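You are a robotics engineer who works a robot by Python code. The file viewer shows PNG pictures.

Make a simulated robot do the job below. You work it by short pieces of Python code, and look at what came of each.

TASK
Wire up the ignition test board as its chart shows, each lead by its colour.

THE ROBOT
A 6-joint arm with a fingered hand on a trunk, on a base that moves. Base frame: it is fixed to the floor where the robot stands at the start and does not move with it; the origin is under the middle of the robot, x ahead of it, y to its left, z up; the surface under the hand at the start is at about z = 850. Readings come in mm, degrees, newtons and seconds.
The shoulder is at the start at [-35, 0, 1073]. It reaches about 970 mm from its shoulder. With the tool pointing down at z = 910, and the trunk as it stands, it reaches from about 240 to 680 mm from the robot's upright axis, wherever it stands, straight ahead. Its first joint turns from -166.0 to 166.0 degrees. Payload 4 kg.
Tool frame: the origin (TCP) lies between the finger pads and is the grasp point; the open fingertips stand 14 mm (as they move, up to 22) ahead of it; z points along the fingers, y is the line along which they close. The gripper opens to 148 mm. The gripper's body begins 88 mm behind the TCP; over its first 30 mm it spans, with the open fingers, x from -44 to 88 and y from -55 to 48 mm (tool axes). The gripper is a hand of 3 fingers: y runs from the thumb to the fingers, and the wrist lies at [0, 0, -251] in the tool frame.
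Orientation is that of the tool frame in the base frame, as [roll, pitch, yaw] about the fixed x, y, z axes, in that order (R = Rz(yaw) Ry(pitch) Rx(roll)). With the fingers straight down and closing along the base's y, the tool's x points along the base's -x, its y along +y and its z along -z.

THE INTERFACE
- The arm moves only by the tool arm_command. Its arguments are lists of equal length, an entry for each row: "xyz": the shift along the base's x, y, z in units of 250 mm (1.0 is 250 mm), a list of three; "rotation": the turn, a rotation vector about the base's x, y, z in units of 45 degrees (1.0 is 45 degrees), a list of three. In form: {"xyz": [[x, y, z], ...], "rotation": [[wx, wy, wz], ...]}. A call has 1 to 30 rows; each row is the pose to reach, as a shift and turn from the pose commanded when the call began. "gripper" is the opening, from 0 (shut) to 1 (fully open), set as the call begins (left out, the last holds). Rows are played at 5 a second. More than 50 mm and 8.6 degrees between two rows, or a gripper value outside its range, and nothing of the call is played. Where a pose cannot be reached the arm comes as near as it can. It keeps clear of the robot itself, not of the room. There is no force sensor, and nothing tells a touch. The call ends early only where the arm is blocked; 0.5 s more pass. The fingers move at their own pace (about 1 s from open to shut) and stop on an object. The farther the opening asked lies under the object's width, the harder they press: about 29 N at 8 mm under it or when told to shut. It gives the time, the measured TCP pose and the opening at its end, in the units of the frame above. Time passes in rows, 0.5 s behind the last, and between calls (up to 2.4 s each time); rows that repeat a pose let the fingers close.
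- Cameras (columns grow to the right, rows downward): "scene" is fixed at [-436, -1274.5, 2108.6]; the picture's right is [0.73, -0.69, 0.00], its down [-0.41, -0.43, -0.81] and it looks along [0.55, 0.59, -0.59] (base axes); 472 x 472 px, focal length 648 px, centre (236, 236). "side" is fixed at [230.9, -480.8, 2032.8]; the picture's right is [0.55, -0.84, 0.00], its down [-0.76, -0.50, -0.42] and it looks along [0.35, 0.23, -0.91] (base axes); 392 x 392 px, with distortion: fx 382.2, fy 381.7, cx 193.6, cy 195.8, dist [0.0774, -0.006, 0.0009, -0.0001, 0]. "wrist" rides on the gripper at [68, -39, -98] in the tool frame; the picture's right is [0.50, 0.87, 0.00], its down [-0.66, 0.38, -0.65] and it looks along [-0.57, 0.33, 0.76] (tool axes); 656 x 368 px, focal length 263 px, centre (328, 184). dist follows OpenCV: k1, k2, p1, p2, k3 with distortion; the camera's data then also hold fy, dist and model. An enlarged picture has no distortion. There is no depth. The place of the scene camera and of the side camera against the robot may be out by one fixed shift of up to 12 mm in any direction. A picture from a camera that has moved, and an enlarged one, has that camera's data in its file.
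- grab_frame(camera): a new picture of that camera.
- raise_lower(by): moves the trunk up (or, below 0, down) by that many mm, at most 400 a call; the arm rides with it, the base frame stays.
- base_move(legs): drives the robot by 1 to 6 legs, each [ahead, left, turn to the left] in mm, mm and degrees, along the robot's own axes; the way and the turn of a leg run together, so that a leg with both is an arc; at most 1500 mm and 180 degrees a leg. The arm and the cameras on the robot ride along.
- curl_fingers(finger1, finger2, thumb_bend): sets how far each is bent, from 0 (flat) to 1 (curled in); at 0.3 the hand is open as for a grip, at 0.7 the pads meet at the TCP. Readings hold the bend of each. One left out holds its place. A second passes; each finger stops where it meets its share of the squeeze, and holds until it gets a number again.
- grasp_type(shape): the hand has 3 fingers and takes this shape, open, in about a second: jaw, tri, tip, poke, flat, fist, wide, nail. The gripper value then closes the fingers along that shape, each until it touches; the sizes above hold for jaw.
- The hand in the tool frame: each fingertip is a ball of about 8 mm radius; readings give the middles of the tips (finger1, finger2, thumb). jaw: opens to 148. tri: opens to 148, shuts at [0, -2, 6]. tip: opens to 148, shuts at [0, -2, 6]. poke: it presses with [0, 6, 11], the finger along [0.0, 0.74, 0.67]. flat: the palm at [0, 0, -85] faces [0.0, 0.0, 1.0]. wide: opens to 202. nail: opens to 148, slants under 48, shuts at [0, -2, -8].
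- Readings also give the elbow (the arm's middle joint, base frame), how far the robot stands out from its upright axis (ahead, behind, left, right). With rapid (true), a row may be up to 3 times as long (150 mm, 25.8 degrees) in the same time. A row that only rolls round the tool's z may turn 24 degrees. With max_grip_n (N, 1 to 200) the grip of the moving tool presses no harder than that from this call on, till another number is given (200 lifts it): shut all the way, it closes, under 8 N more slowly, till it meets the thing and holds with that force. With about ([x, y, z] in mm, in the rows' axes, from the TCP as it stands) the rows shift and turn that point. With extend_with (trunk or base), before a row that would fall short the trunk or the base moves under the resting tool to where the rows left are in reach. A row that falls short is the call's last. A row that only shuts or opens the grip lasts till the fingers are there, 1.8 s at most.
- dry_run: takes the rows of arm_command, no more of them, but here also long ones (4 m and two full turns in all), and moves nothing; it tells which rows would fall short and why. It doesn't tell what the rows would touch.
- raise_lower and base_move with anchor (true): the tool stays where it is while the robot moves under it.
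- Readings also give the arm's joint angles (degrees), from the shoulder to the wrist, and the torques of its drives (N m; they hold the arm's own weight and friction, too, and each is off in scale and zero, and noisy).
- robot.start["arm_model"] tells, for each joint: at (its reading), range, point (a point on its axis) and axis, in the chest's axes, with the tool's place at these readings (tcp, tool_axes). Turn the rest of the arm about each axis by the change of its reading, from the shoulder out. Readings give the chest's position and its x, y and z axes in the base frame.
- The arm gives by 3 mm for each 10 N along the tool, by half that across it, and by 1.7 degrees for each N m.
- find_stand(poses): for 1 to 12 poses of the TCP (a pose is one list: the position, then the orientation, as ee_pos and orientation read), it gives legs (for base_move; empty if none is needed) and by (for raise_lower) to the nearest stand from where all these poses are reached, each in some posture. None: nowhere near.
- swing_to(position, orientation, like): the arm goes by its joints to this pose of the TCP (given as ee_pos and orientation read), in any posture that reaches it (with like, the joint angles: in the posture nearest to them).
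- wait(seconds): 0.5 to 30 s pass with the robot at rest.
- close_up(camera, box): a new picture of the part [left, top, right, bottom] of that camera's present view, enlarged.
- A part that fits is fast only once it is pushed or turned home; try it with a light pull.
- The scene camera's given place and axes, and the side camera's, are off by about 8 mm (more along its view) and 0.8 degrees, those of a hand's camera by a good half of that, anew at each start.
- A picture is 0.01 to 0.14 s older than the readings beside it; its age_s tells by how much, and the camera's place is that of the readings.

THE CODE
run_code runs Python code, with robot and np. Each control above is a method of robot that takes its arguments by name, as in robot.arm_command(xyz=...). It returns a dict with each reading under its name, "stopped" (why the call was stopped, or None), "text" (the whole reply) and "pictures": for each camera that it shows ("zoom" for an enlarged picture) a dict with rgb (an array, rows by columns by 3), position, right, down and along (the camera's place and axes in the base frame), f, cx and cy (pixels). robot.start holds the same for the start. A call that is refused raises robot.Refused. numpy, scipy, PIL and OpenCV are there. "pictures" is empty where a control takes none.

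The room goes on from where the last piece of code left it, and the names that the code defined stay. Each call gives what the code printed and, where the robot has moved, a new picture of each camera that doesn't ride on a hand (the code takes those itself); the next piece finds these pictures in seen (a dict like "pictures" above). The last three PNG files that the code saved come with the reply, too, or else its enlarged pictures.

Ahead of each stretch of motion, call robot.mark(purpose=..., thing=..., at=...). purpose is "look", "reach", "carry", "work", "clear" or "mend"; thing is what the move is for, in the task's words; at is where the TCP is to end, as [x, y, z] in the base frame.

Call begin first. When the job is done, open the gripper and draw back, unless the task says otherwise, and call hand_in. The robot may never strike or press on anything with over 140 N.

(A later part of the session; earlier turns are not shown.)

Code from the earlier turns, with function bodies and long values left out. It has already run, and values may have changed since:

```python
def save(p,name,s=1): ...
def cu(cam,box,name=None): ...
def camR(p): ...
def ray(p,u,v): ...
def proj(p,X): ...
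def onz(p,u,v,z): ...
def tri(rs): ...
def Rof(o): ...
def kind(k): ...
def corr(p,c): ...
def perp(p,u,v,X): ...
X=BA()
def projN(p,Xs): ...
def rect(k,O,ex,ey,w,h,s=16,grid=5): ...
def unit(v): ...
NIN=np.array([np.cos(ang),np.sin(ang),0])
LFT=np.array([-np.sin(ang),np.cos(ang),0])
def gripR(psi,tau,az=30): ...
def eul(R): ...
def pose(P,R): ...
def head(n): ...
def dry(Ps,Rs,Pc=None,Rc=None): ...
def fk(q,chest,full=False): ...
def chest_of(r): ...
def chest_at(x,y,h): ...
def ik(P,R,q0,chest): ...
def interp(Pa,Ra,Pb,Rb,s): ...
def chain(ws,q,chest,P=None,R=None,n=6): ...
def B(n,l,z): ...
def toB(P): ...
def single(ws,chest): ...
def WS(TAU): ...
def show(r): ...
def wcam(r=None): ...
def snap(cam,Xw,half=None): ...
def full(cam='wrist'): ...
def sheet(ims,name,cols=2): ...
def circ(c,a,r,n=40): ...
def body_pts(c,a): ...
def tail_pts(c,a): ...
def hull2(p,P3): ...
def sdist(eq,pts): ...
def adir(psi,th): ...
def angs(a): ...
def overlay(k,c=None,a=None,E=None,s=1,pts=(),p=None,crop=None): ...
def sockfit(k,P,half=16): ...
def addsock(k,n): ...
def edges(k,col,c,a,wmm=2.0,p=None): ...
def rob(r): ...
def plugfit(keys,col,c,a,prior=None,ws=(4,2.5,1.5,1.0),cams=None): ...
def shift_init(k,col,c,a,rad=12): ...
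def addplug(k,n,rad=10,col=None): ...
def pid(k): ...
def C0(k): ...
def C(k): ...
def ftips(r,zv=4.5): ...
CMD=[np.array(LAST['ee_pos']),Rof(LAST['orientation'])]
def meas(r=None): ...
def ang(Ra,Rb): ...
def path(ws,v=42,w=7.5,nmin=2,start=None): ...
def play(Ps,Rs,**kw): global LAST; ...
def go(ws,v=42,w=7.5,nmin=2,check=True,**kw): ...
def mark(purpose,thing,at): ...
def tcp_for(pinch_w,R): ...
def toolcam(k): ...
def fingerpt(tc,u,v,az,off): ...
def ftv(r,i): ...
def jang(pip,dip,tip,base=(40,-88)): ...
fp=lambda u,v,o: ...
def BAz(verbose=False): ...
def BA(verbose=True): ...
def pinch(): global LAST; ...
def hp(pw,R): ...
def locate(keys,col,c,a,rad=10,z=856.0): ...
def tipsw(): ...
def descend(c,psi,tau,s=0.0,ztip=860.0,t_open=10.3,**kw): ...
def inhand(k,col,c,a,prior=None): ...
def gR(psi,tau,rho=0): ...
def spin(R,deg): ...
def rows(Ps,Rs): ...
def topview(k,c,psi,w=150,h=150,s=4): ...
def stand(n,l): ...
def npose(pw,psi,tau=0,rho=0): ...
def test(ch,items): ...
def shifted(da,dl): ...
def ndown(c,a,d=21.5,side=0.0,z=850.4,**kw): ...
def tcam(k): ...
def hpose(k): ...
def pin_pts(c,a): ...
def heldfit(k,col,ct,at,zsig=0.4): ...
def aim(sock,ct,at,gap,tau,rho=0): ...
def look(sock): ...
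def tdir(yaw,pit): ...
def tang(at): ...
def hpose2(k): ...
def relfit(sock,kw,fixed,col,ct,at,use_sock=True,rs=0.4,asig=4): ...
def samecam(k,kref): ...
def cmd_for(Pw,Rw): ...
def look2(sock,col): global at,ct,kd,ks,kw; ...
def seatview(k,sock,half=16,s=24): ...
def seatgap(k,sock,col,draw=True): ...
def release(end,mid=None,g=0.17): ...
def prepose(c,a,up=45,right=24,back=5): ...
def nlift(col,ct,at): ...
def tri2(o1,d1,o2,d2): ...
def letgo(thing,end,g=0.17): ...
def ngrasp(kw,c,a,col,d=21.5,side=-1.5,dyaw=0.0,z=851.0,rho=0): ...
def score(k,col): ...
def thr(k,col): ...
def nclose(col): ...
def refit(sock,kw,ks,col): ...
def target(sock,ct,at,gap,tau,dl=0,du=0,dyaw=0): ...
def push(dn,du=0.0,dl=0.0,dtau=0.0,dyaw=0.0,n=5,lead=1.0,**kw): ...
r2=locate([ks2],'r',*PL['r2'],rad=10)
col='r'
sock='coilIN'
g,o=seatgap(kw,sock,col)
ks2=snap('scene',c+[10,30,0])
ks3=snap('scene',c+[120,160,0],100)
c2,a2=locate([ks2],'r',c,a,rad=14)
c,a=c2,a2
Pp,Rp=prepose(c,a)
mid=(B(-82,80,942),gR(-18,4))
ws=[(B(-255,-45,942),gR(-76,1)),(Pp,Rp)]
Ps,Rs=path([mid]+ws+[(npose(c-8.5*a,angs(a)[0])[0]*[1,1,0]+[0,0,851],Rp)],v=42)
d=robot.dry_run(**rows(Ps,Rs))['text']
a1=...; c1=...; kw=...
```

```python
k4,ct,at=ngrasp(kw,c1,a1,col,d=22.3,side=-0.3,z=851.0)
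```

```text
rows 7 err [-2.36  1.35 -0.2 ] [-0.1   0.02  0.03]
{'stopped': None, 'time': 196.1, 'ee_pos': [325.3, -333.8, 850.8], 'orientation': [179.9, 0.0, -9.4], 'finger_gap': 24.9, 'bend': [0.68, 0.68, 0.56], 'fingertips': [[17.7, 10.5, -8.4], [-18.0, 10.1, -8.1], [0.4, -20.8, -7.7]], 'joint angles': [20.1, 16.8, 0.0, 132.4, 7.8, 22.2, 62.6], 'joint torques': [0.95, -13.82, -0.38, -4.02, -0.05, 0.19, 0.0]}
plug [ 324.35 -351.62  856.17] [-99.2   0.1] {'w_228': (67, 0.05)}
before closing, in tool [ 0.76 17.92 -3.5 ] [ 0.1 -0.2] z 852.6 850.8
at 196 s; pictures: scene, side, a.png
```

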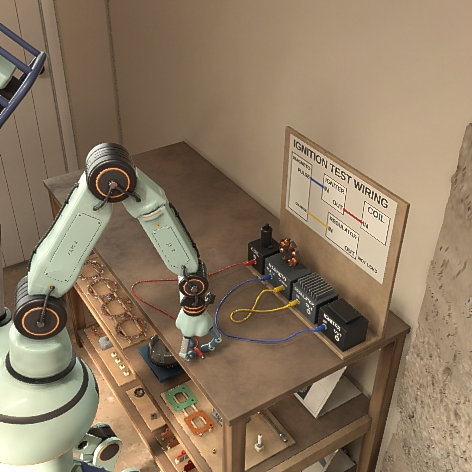

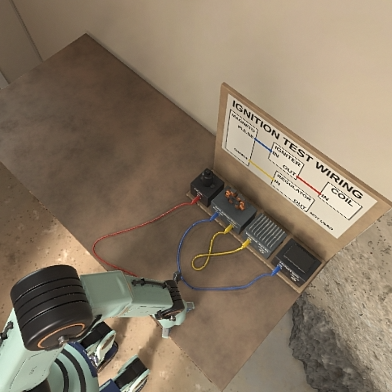

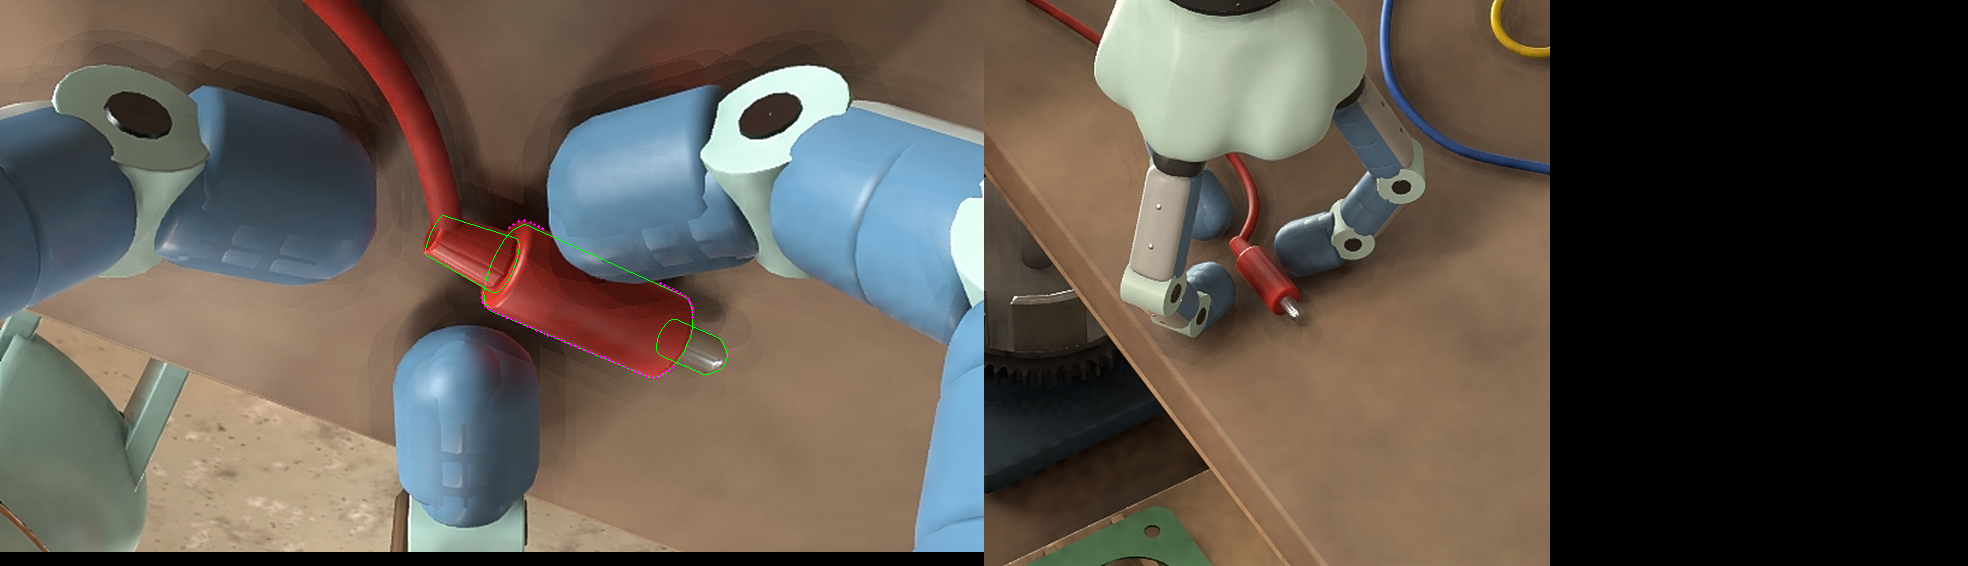

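```python
ct,at=nclose(col)
ok=14<ct[1]<24.5 and abs(ct[0])<2.5
if ok:
    mark('carry','red lead plug to IGNITER OUT',aim('ignOUT',ct,at,-9,4)[0])
    ct,at=nlift(col,ct,at)
```

```text
rows 1 err [-2.36  1.25 -0.1 ] [-0.1   0.02  0.03]
{'stopped': None, 'time': 197.5, 'ee_pos': [325.3, -333.9, 850.9], 'orientation': [179.9, 0.0, -9.4], 'finger_gap': 6.5, 'bend': [0.74, 0.74, 0.63], 'fingertips': [[9.3, 4.4, -9.7], [-10.5, 4.5, -8.3], [0.0, -8.7, -9.8]], 'joint angles': [20.1, 16.8, 0.0, 132.4, 7.8, 22.2, 62.6], 'joint torques': [0.5, -13.91, -0.46, -3.86, 0.05, 0.1, 0.0]}
in hand [-0.84 21.04 -5.11] yaw/pitch [-1.59 -0.17] +- [0.4  0.53] delta [ 0.13 -0.39 -0.18] edges {'w_230': 62, 'sc_231': 85} socket seen False None
rows 3 err [-1.26  1.05 -0.5 ] [-0.1   0.02  0.03]
{'stopped': None, 'time': 198.6, 'ee_pos': [326.4, -334.1, 874.5], 'orientation': [179.9, 0.0, -9.4], 'finger_gap': 4.6, 'bend': [0.74, 0.74, 0.63], 'fingertips': [[9.3, 4.4, -9.7], [-9.3, 3.2, -9.4], [0.0, -8.4, -9.4]], 'joint angles': [20.3, 13.4, 0.0, 132.0, 6.8, 26.0, 63.4], 'joint torques': [0.58, -14.09, -0.43, -4.65, -0.05, 0.13, 0.04]}
in hand [-0.81 20.93 -4.9 ] yaw/pitch [-2.43 -1.19] +- [0.35 0.49] delta [ 0.34 -0.2   0.07] edges {'w_232': 59, 'sc_233': 85} socket seen False None
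at 199 s; pictures: scene, side, a.png
```

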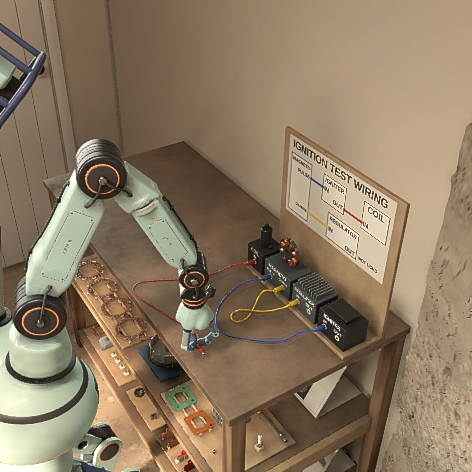

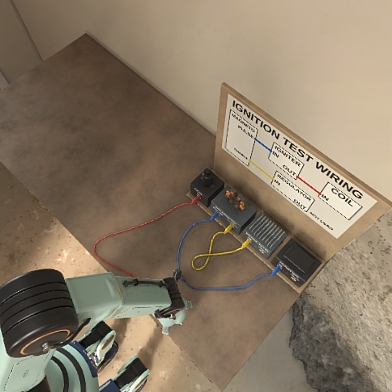

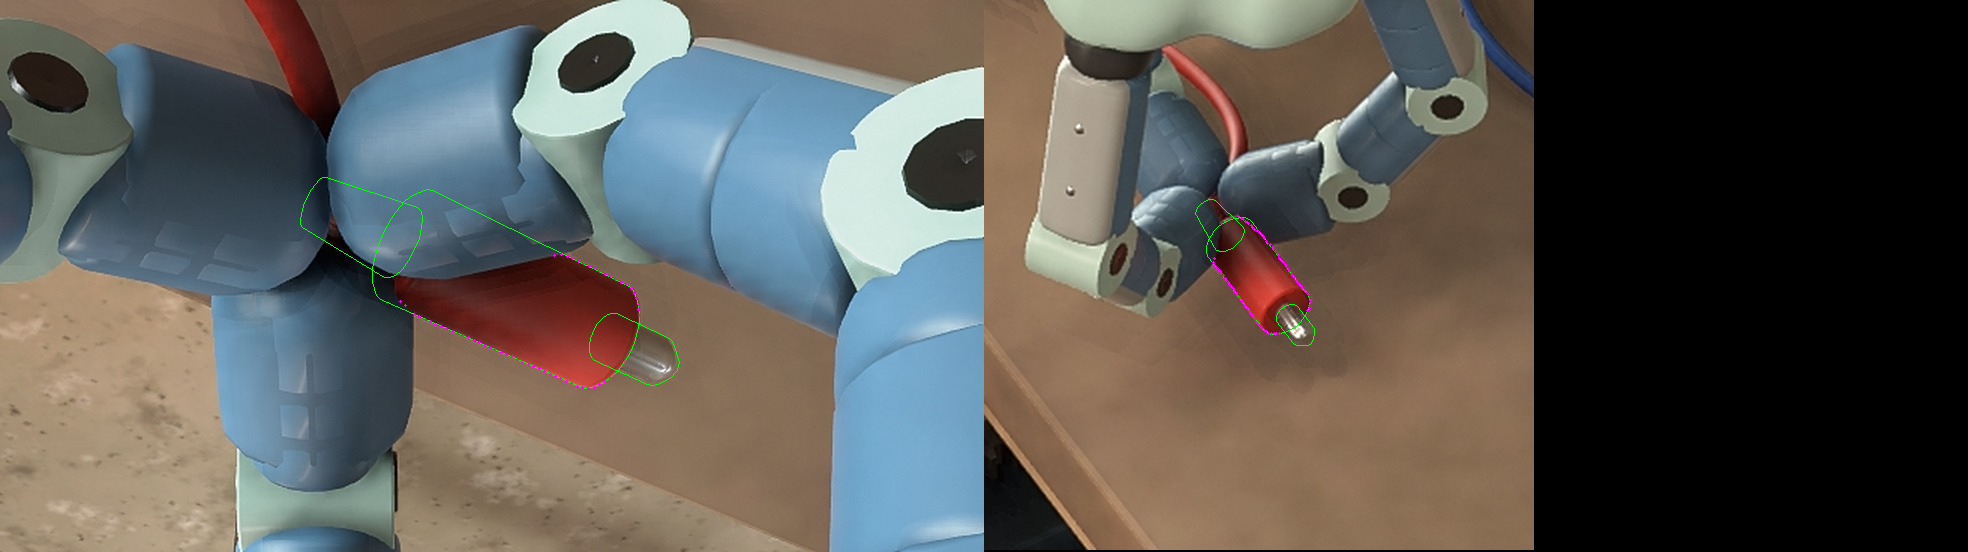

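```python
sock='ignOUT'
Pa,Ra=aim(sock,ct,at,13,2.5); print(toB(CMD[0]),toB(Pa))
ws=[(B(-275,-205,910),gR(-78,0)),(B(-175,-290,915),gR(-38,1)),(B(-98,-303,897),gR(-12,2.5)),(Pa,Ra)]
Ps,Rs=path(ws+[aim(sock,ct,at,-18,6)],v=36,w=7); d=robot.dry_run(**rows(Ps,Rs))['text']; print(d)
if 'every row' in d:
    r=go(ws,v=36,w=7)
    ct_l,at_l=ct.copy(),at.copy()
    kw,ks,kd=look(sock); ct,at=refit(sock,kw,ks,col)
```

```text
[-316.32 -110.57  875.  ] [ -56.2  -301.79  885.36]
every row is in reach
fingertips at the last pose, as now bent (base frame): [[582.0, -568.0, 893.0], [579.0, -585.0, 893.0], [569.0, -575.0, 892.0]]
rows 18 err [-0.76  1.15 -0.16] [-0.1   0.01 -0.03]
{'stopped': None, 'time': 202.6, 'ee_pos': [547.4, -569.8, 885.2], 'orientation': [177.5, 0.1, 81.8], 'finger_gap': 4.5, 'bend': [0.74, 0.74, 0.63], 'fingertips': [[9.3, 4.4, -9.7], [-9.3, 3.2, -9.4], [0.0, -8.4, -9.4]], 'joint angles': [29.2, 50.3, 0.0, 57.1, 6.6, 62.5, -33.2], 'joint torques': [1.87, -25.32, -0.47, -7.06, 0.1, -0.01, -0.02]}
in hand [-1.89 22.2  -3.88] yaw/pitch [-3.28 -1.82] +- [0.5  0.64] delta [ 1.15  1.12 -0.45] edges {'w_234': 61, 'sc_235': 58} socket seen True 6.59
tip vs socket (n,l,u) [-12.11   1.27  -0.93] plug yaw/pitch in world [-0.9  0.7] true-cmd [0.03 2.68 0.25]
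at 203 s; pictures: scene, side, a.png
```

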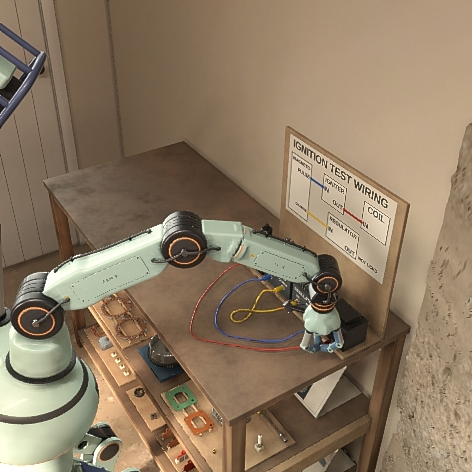

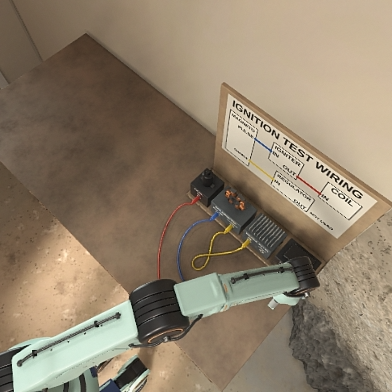

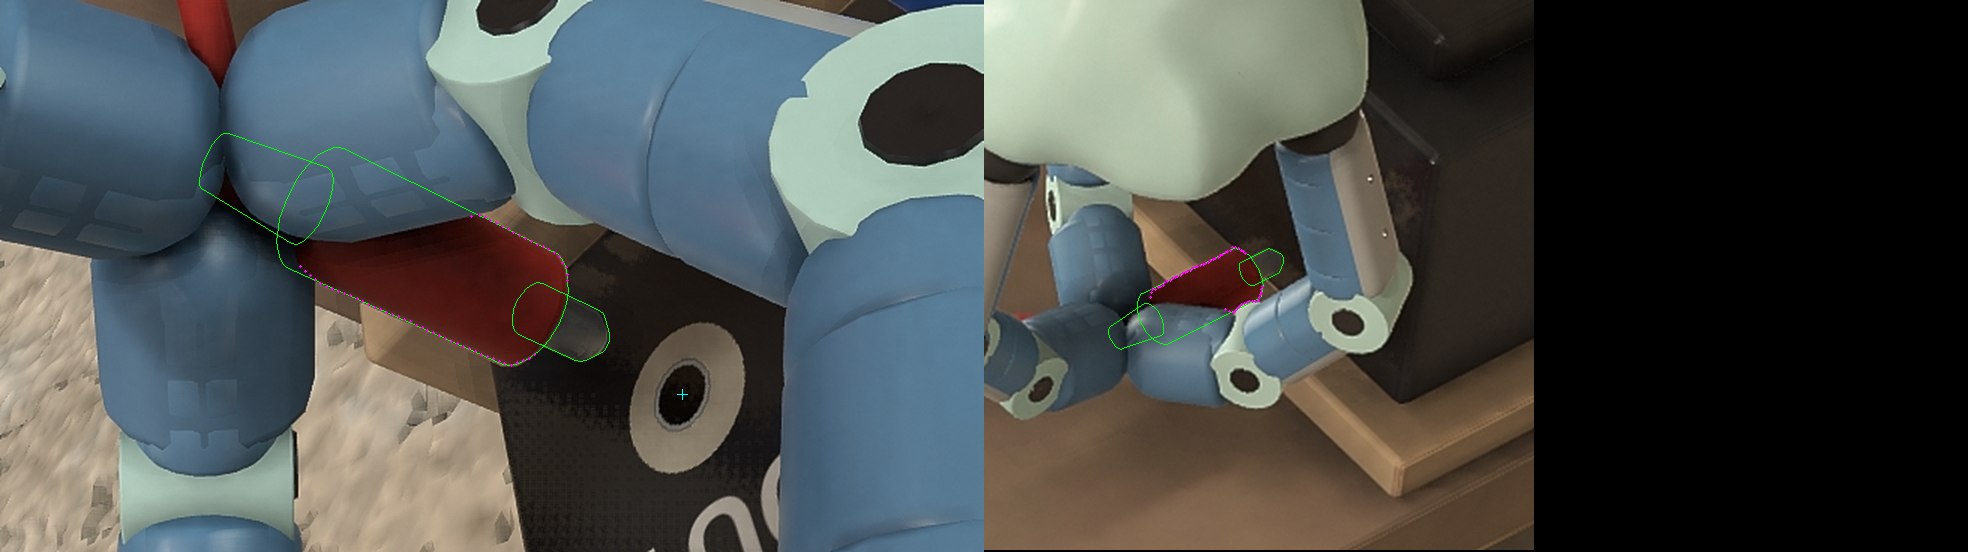

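```python
r=go([cmd_for(*target(sock,ct,at,2,2.8,dyaw=-1.0,dl=0.0,du=-0.4))],v=4.5)
kw,ks,kd=look(sock); ct,at=refit(sock,kw,ks,col)
kf=snap('wrist',X['ignIN']-25*NIN-20*LFT,130); sheet([kf,kd],'b.png')
```

```text
rows 4 err [-2.91  0.68 -0.58] [ 0.06  0.16 -0.02]
{'stopped': None, 'time': 203.5, 'ee_pos': [555.0, -573.3, 885.1], 'orientation': [177.4, -0.1, 81.7], 'finger_gap': 4.5, 'bend': [0.74, 0.74, 0.63], 'fingertips': [[9.3, 4.4, -9.7], [-9.3, 3.2, -9.4], [0.0, -8.4, -9.4]], 'joint angles': [29.0, 52.1, 0.0, 53.5, 6.5, 64.3, -32.7], 'joint torques': [1.96, -25.71, -0.33, -7.33, 0.07, 0.02, -0.01]}
in hand [-1.58 21.91 -4.21] yaw/pitch [-2.38 -0.46] +- [0.45 0.59] delta [1.48 1.42 0.66] edges {'w_237': 62, 'sc_238': 59} socket seen True 6.67
tip vs socket (n,l,u) [-3.65  0.22  0.34] plug yaw/pitch in world [-0.1  2.2] true-cmd [-1.37  2.51  0.29]
at 204 s; pictures: scene, side, a.png, b.png
```

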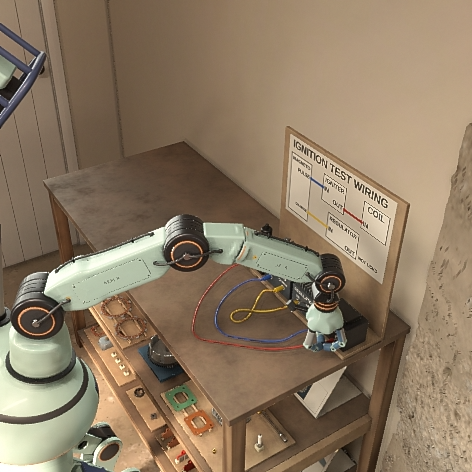

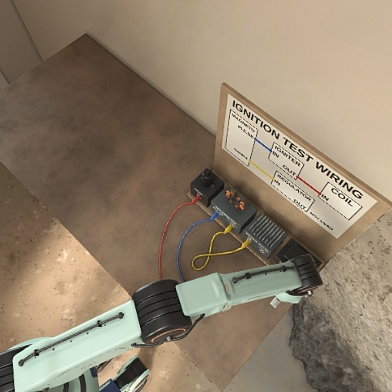

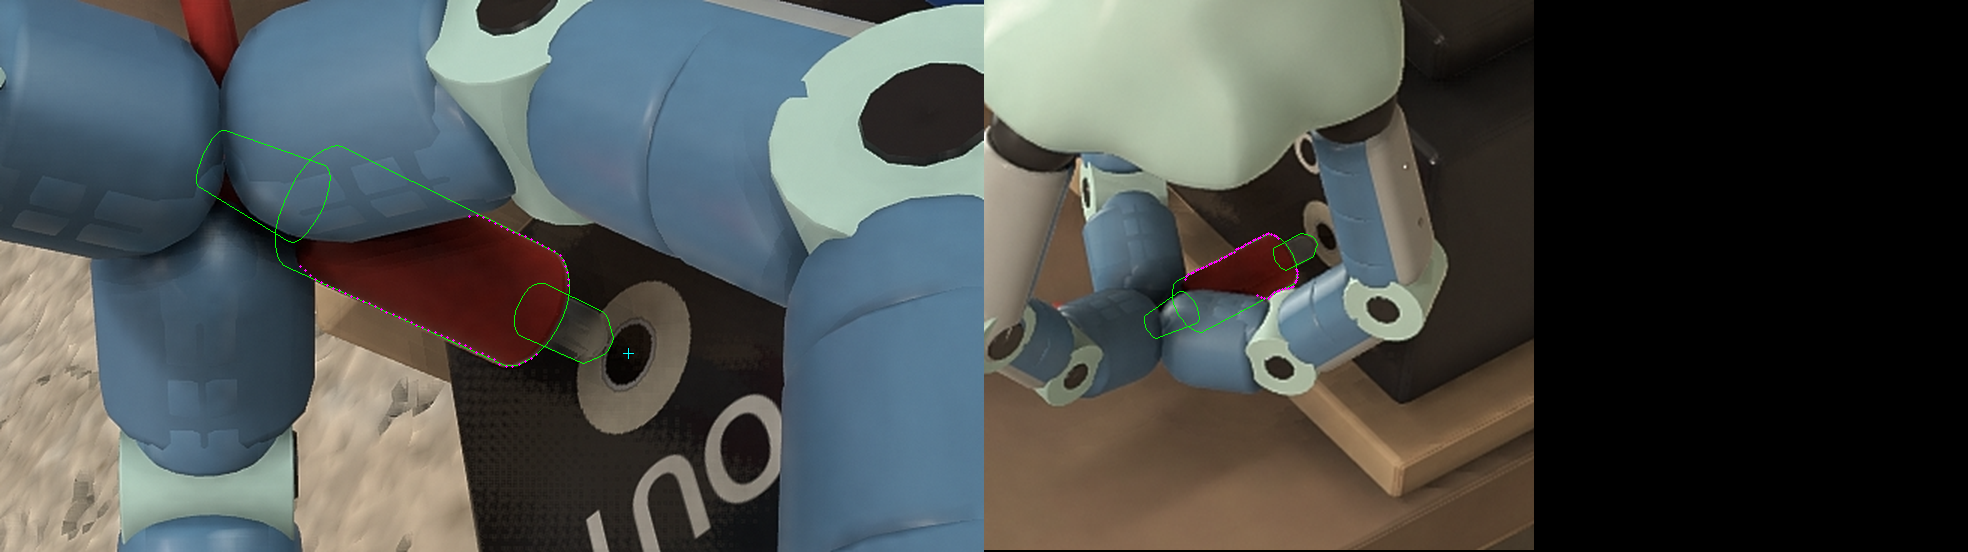

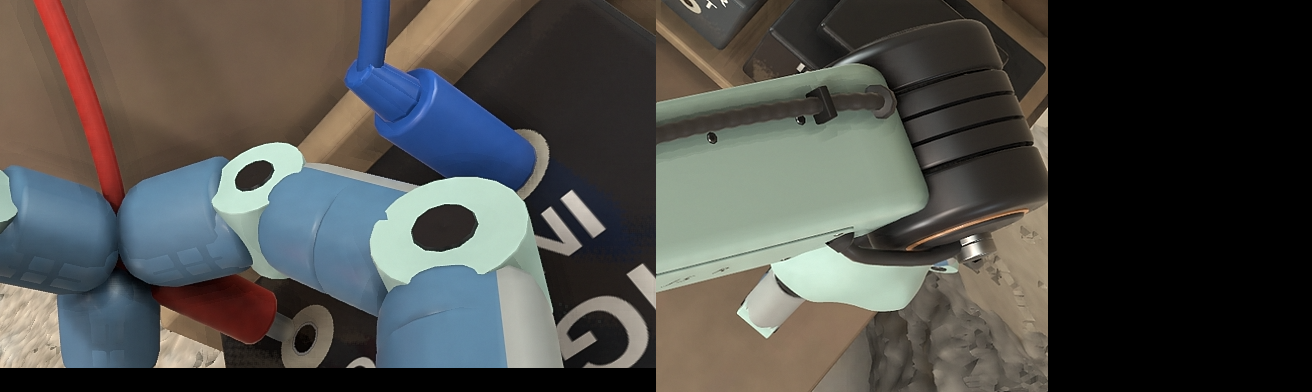

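```python
mark('work','red lead plug into IGNITER OUT',aim(sock,ct,at,-9,6)[0])
W=[cmd_for(*target(sock,ct,at,g_,2.8,dl=-0.1,du=0.15)) for g_ in (1.8,-0.4,-2.4,-4.2)]
r=play([w_[0] for w_ in W],[w_[1] for w_ in W])
look2(sock,col)
```

```text
rows 4 err [-3.28 -0.09  1.75] [-0.2   0.08  0.  ]
{'stopped': None, 'time': 204.6, 'ee_pos': [562.3, -575.9, 887.1], 'orientation': [177.1, 0.2, 81.8], 'finger_gap': 4.8, 'bend': [0.74, 0.74, 0.63], 'fingertips': [[9.3, 4.4, -9.7], [-9.0, 1.5, -9.7], [-0.4, -9.0, -8.7]], 'joint angles': [28.6, 53.2, 0.0, 51.0, 6.3, 65.1, -32.2], 'joint torques': [1.25, -25.96, -0.36, -9.1, 0.53, -0.94, -0.04]}
in hand [-1.07 20.33 -4.39] yaw/pitch [-2.65 -0.85] +- [0.47 0.61] delta [0.71 0.5  0.89] edges {'w_241': 59, 'sc_242': 56} socket seen False None
tip vs socket (n,l,u) [ 1.72 -0.77  2.24] plug yaw/pitch in world [-0.2  2.1] true-cmd [-2.41  1.65  2.34]
at 205 s; pictures: scene, side, a.png, b.png
```

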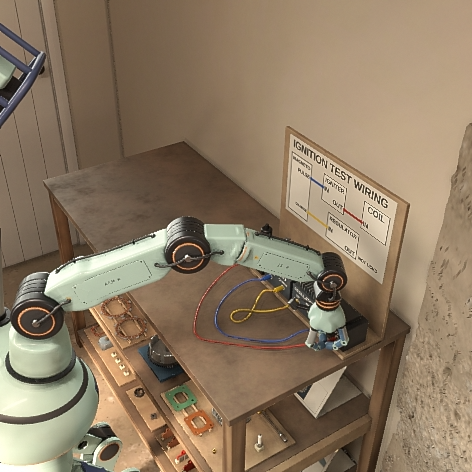

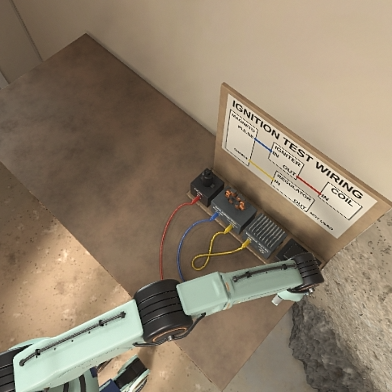

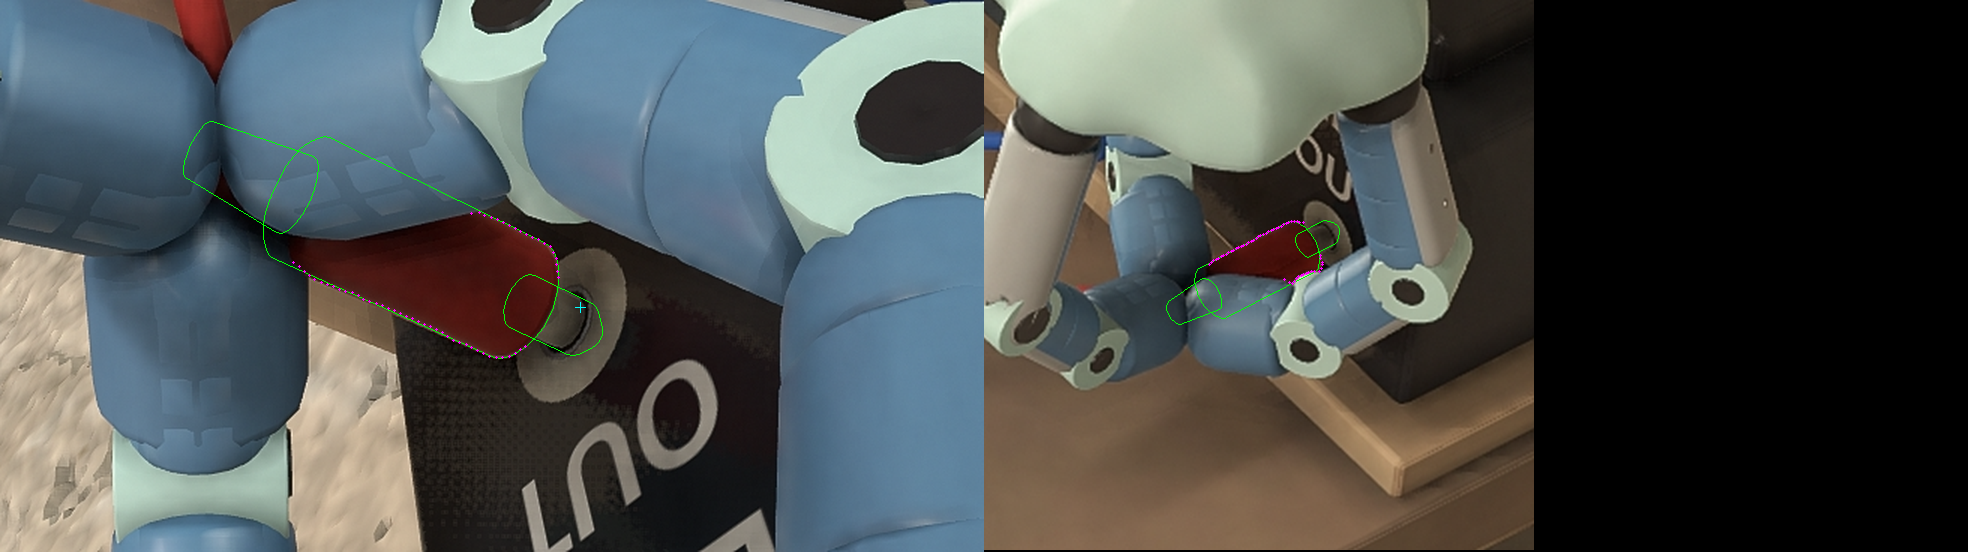

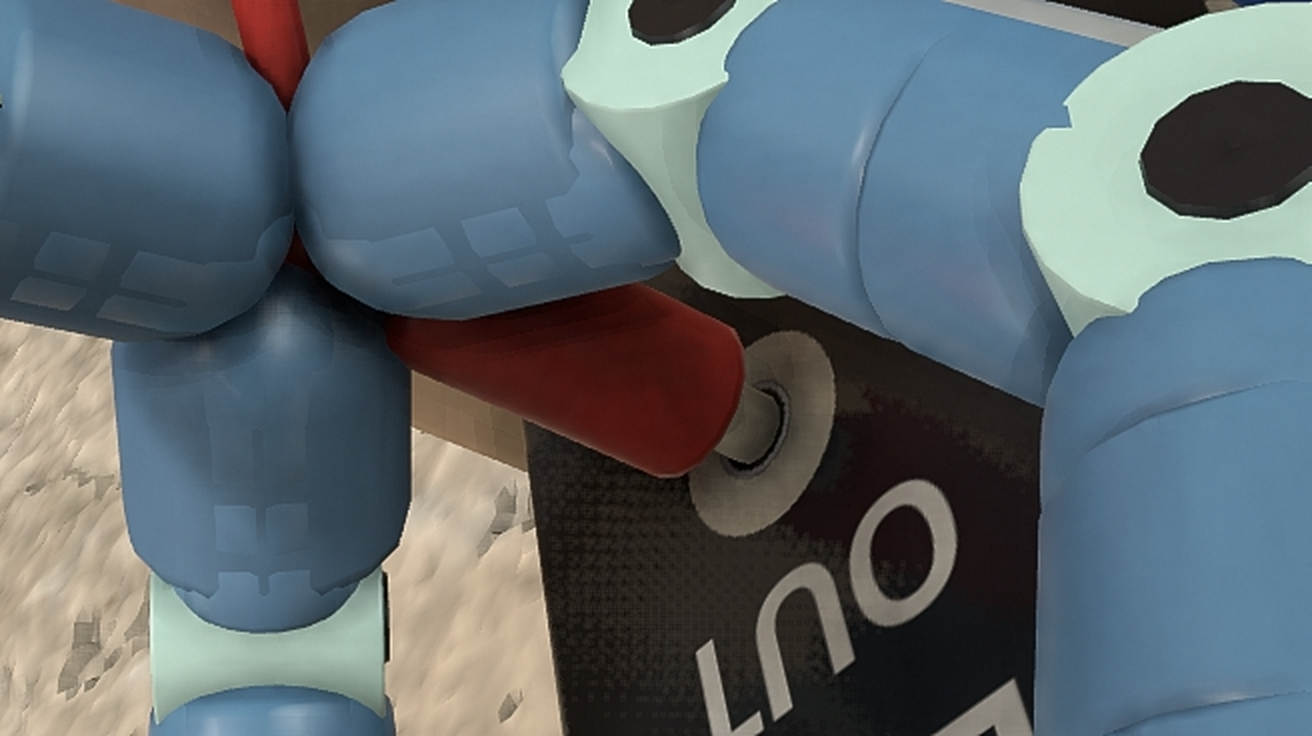

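```python
r=push(11.0,du=1.2,dtau=4.5,dyaw=-1.5,n=9,gripper=0.0,max_grip_n=12)
look2(sock,col); g,o=seatgap(kw,sock,col); sheet([overlay(kw,s=2),o],'b.png',1)
```

```text
rows 9 err [-5.54  1.61  0.57] [0.11 0.13 0.01]
{'stopped': None, 'time': 206.8, 'ee_pos': [571.3, -576.1, 886.5], 'orientation': [172.7, 0.1, 80.3], 'finger_gap': 1.9, 'bend': [0.74, 0.74, 0.63], 'fingertips': [[9.1, 2.4, -8.5], [-9.4, 0.8, -8.0], [0.3, -8.3, -8.4]], 'joint angles': [29.0, 51.5, 0.0, 54.8, 9.1, 59.5, -32.7], 'joint torques': [-0.71, -27.77, -0.44, -11.13, 1.31, -2.71, 0.02]}
in hand [-0.75 18.85 -2.2 ] yaw/pitch [-2.13 -4.56] +- [0.66 0.81] delta [0.75 0.01 0.64] edges {'w_244': 53, 'sc_245': 54} socket seen False None
tip vs socket (n,l,u) [ 8.66 -0.8   1.91] plug yaw/pitch in world [-1.2  2.8] true-cmd [-5.08  2.53  1.98]
ignOUT ring pts 44 off [1.54 0.57] gap -0.36 yaw/pitch [-1.5  1.1] {'w_244': (55, 0.13)}
at 207 s; pictures: scene, side, a.png, b.png
```

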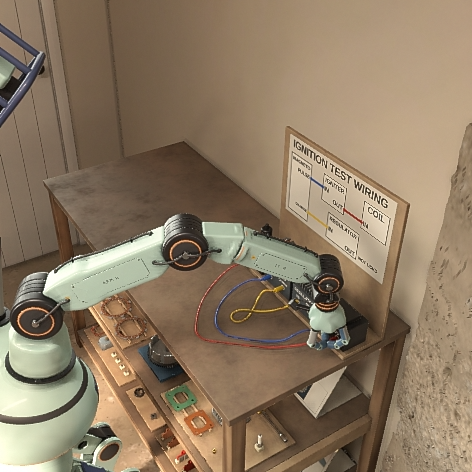

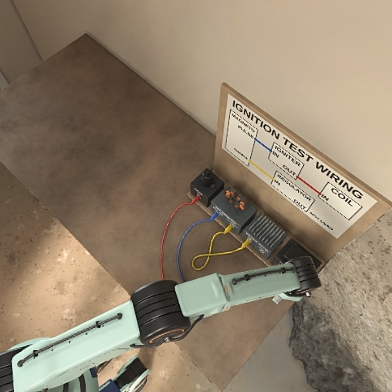

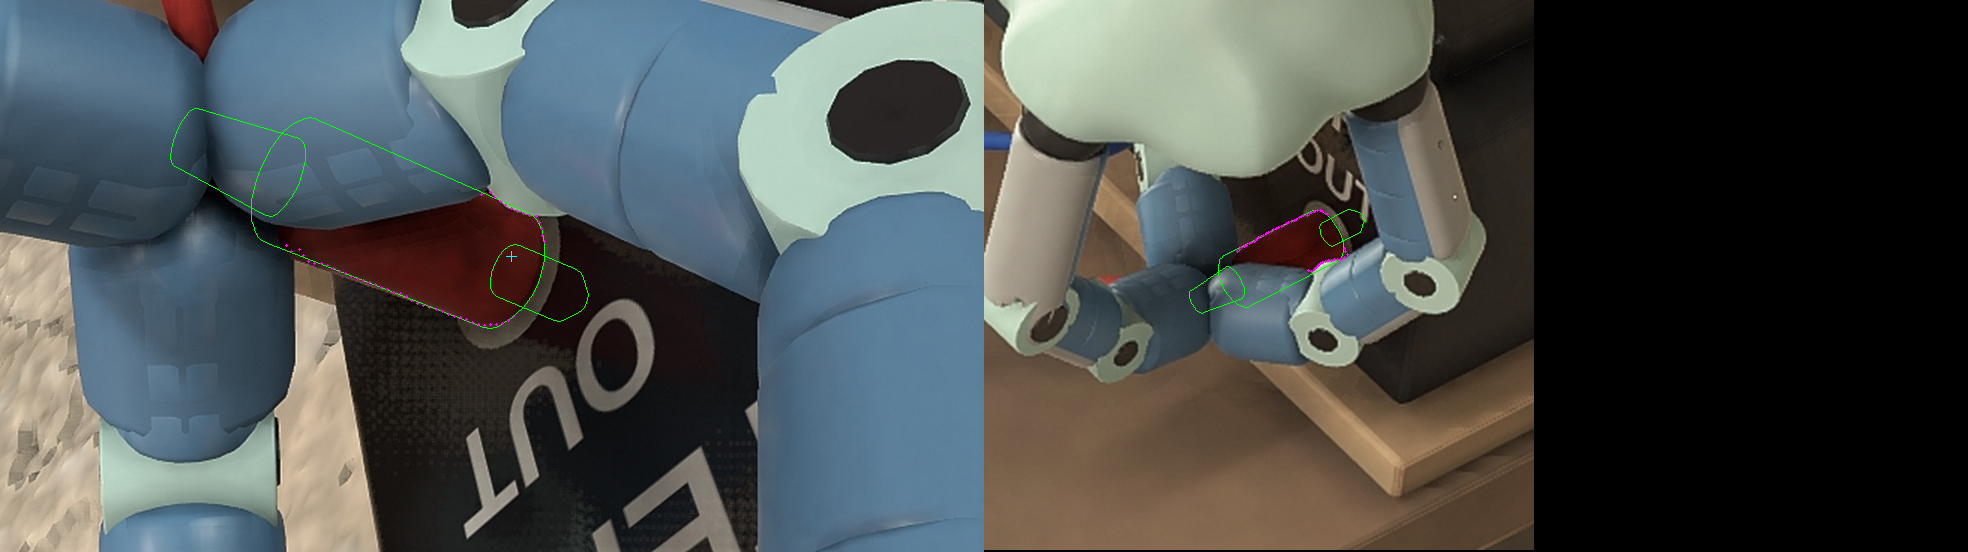

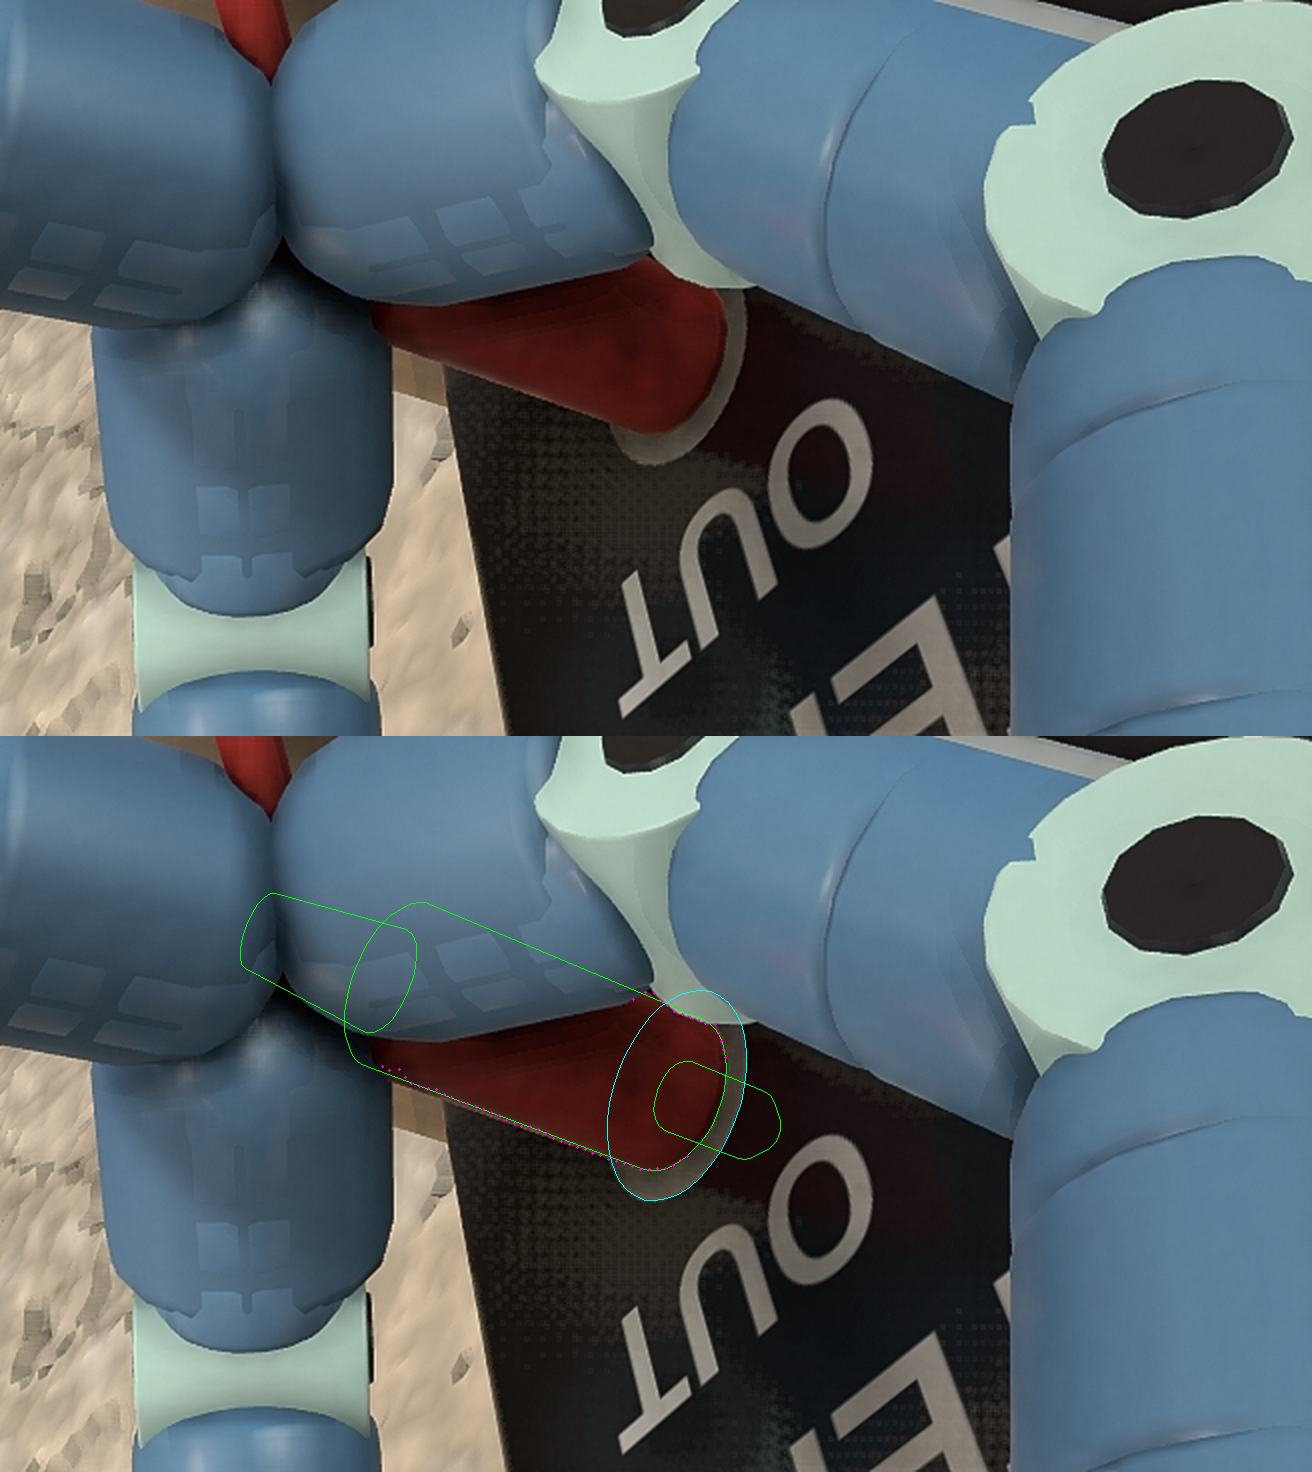

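```python
r=push(-9.5,du=-0.5,n=4)
kw,ks,kd=look(sock); g,o=seatgap(kw,sock,col); o.save('a.png')
```

```text
rows 4 err [0.6  0.76 2.07] [ 0.07 -0.06 -0.09]
{'stopped': None, 'time': 208.1, 'ee_pos': [568.1, -575.2, 887.5], 'orientation': [172.5, 0.1, 80.2], 'finger_gap': 0.5, 'bend': [0.73, 0.74, 0.64], 'fingertips': [[8.6, 5.3, -6.4], [-8.9, 2.4, -7.9], [-0.1, -7.4, -7.7]], 'joint angles': [29.2, 50.3, 0.0, 57.3, 9.4, 58.0, -33.1], 'joint torques': [2.58, -23.46, -0.38, -6.41, -0.28, 0.79, 0.05]}
ignOUT ring pts 29 off [1.95 1.21] gap -0.25 yaw/pitch [-2.2  1.8] {'w_247': (56, 0.12)}
at 208 s; pictures: scene, side, a.png
```

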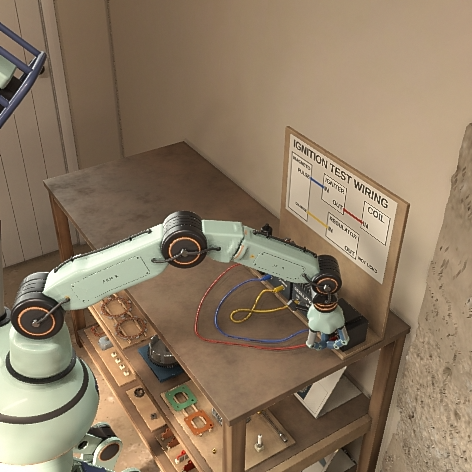

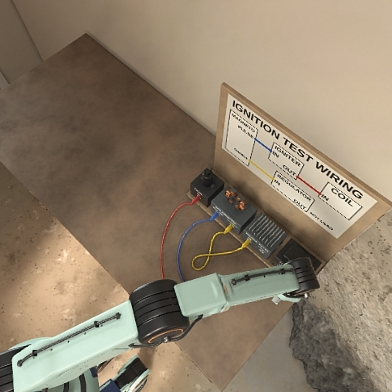

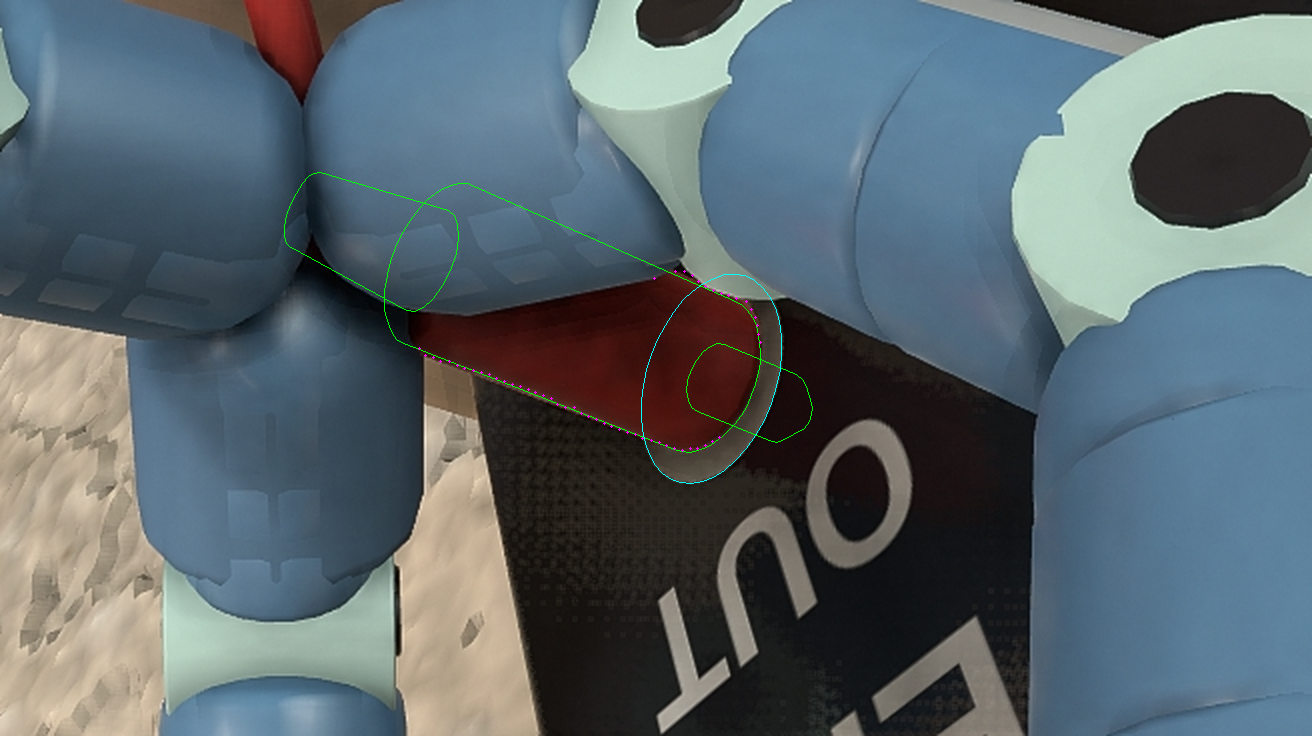

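```python
letgo('red lead plug in IGNITER OUT',(B(-85,-300,945),gR(-12,5)),g=0.11)
Pe=B(-255,-285,1000); mark('clear','ignition test board',Pe)
r=go([(Pe,gR(-25,0))],v=40,gripper=1.0,max_grip_n=200)
ims=[]
for s_ in ['coilIN','PULSE','CHARGE','regIN','ignIN','ignOUT']:
    pass
kA=snap('scene',B(-15,20,892)); kB=snap('scene',B(-15,-215,892)); kC=snap('side',B(-15,20,892)); kD=snap('side',B(-15,-215,892))
sheet([overlay(k,s=1.5) for k in (kA,kB,kC,kD)],'a.png')
kE=snap('scene',B(60,-110,1000),95); kF=snap('side',B(0,-110,950),95); sheet([overlay(kE,s=1.6),overlay(kF,s=1.9)],'b.png')
```

```text
rows 6 err [-2.59  2.7   1.2 ] [ 0.04 -0.31 -0.1 ]
{'stopped': None, 'time': 210.4, 'ee_pos': [517.6, -561.2, 946.2], 'orientation': [174.7, -0.1, 77.9], 'finger_gap': 16.6, 'bend': [0.71, 0.71, 0.59], 'fingertips': [[14.1, 7.6, -7.4], [-15.0, 8.3, -7.8], [0.2, -15.3, -7.9]], 'joint angles': [31.1, 39.2, 0.0, 68.9, 8.6, 59.6, -32.2], 'joint torques': [1.2, -22.58, -0.48, -7.44, 0.0, 0.06, 0.05]}
rows 8 err [-0.65  2.78  1.9 ] [-0.08 -0.18  0.  ]
{'stopped': None, 'time': 212.5, 'ee_pos': [355.2, -515.1, 1001.9], 'orientation': [179.8, 0.0, 65.0], 'finger_gap': 147.9, 'bend': [0.3, 0.3, 0.3], 'fingertips': [[71.5, 41.3, 6.2], [-71.6, 40.9, 5.8], [0.2, -81.7, 6.2]], 'joint angles': [39.0, 16.8, 0.0, 99.7, 7.1, 56.2, -27.3], 'joint torques': [1.39, -16.63, -0.4, -7.09, -0.06, 0.18, 0.03]}
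at 212 s; pictures: scene, side, a.png, b.png
```

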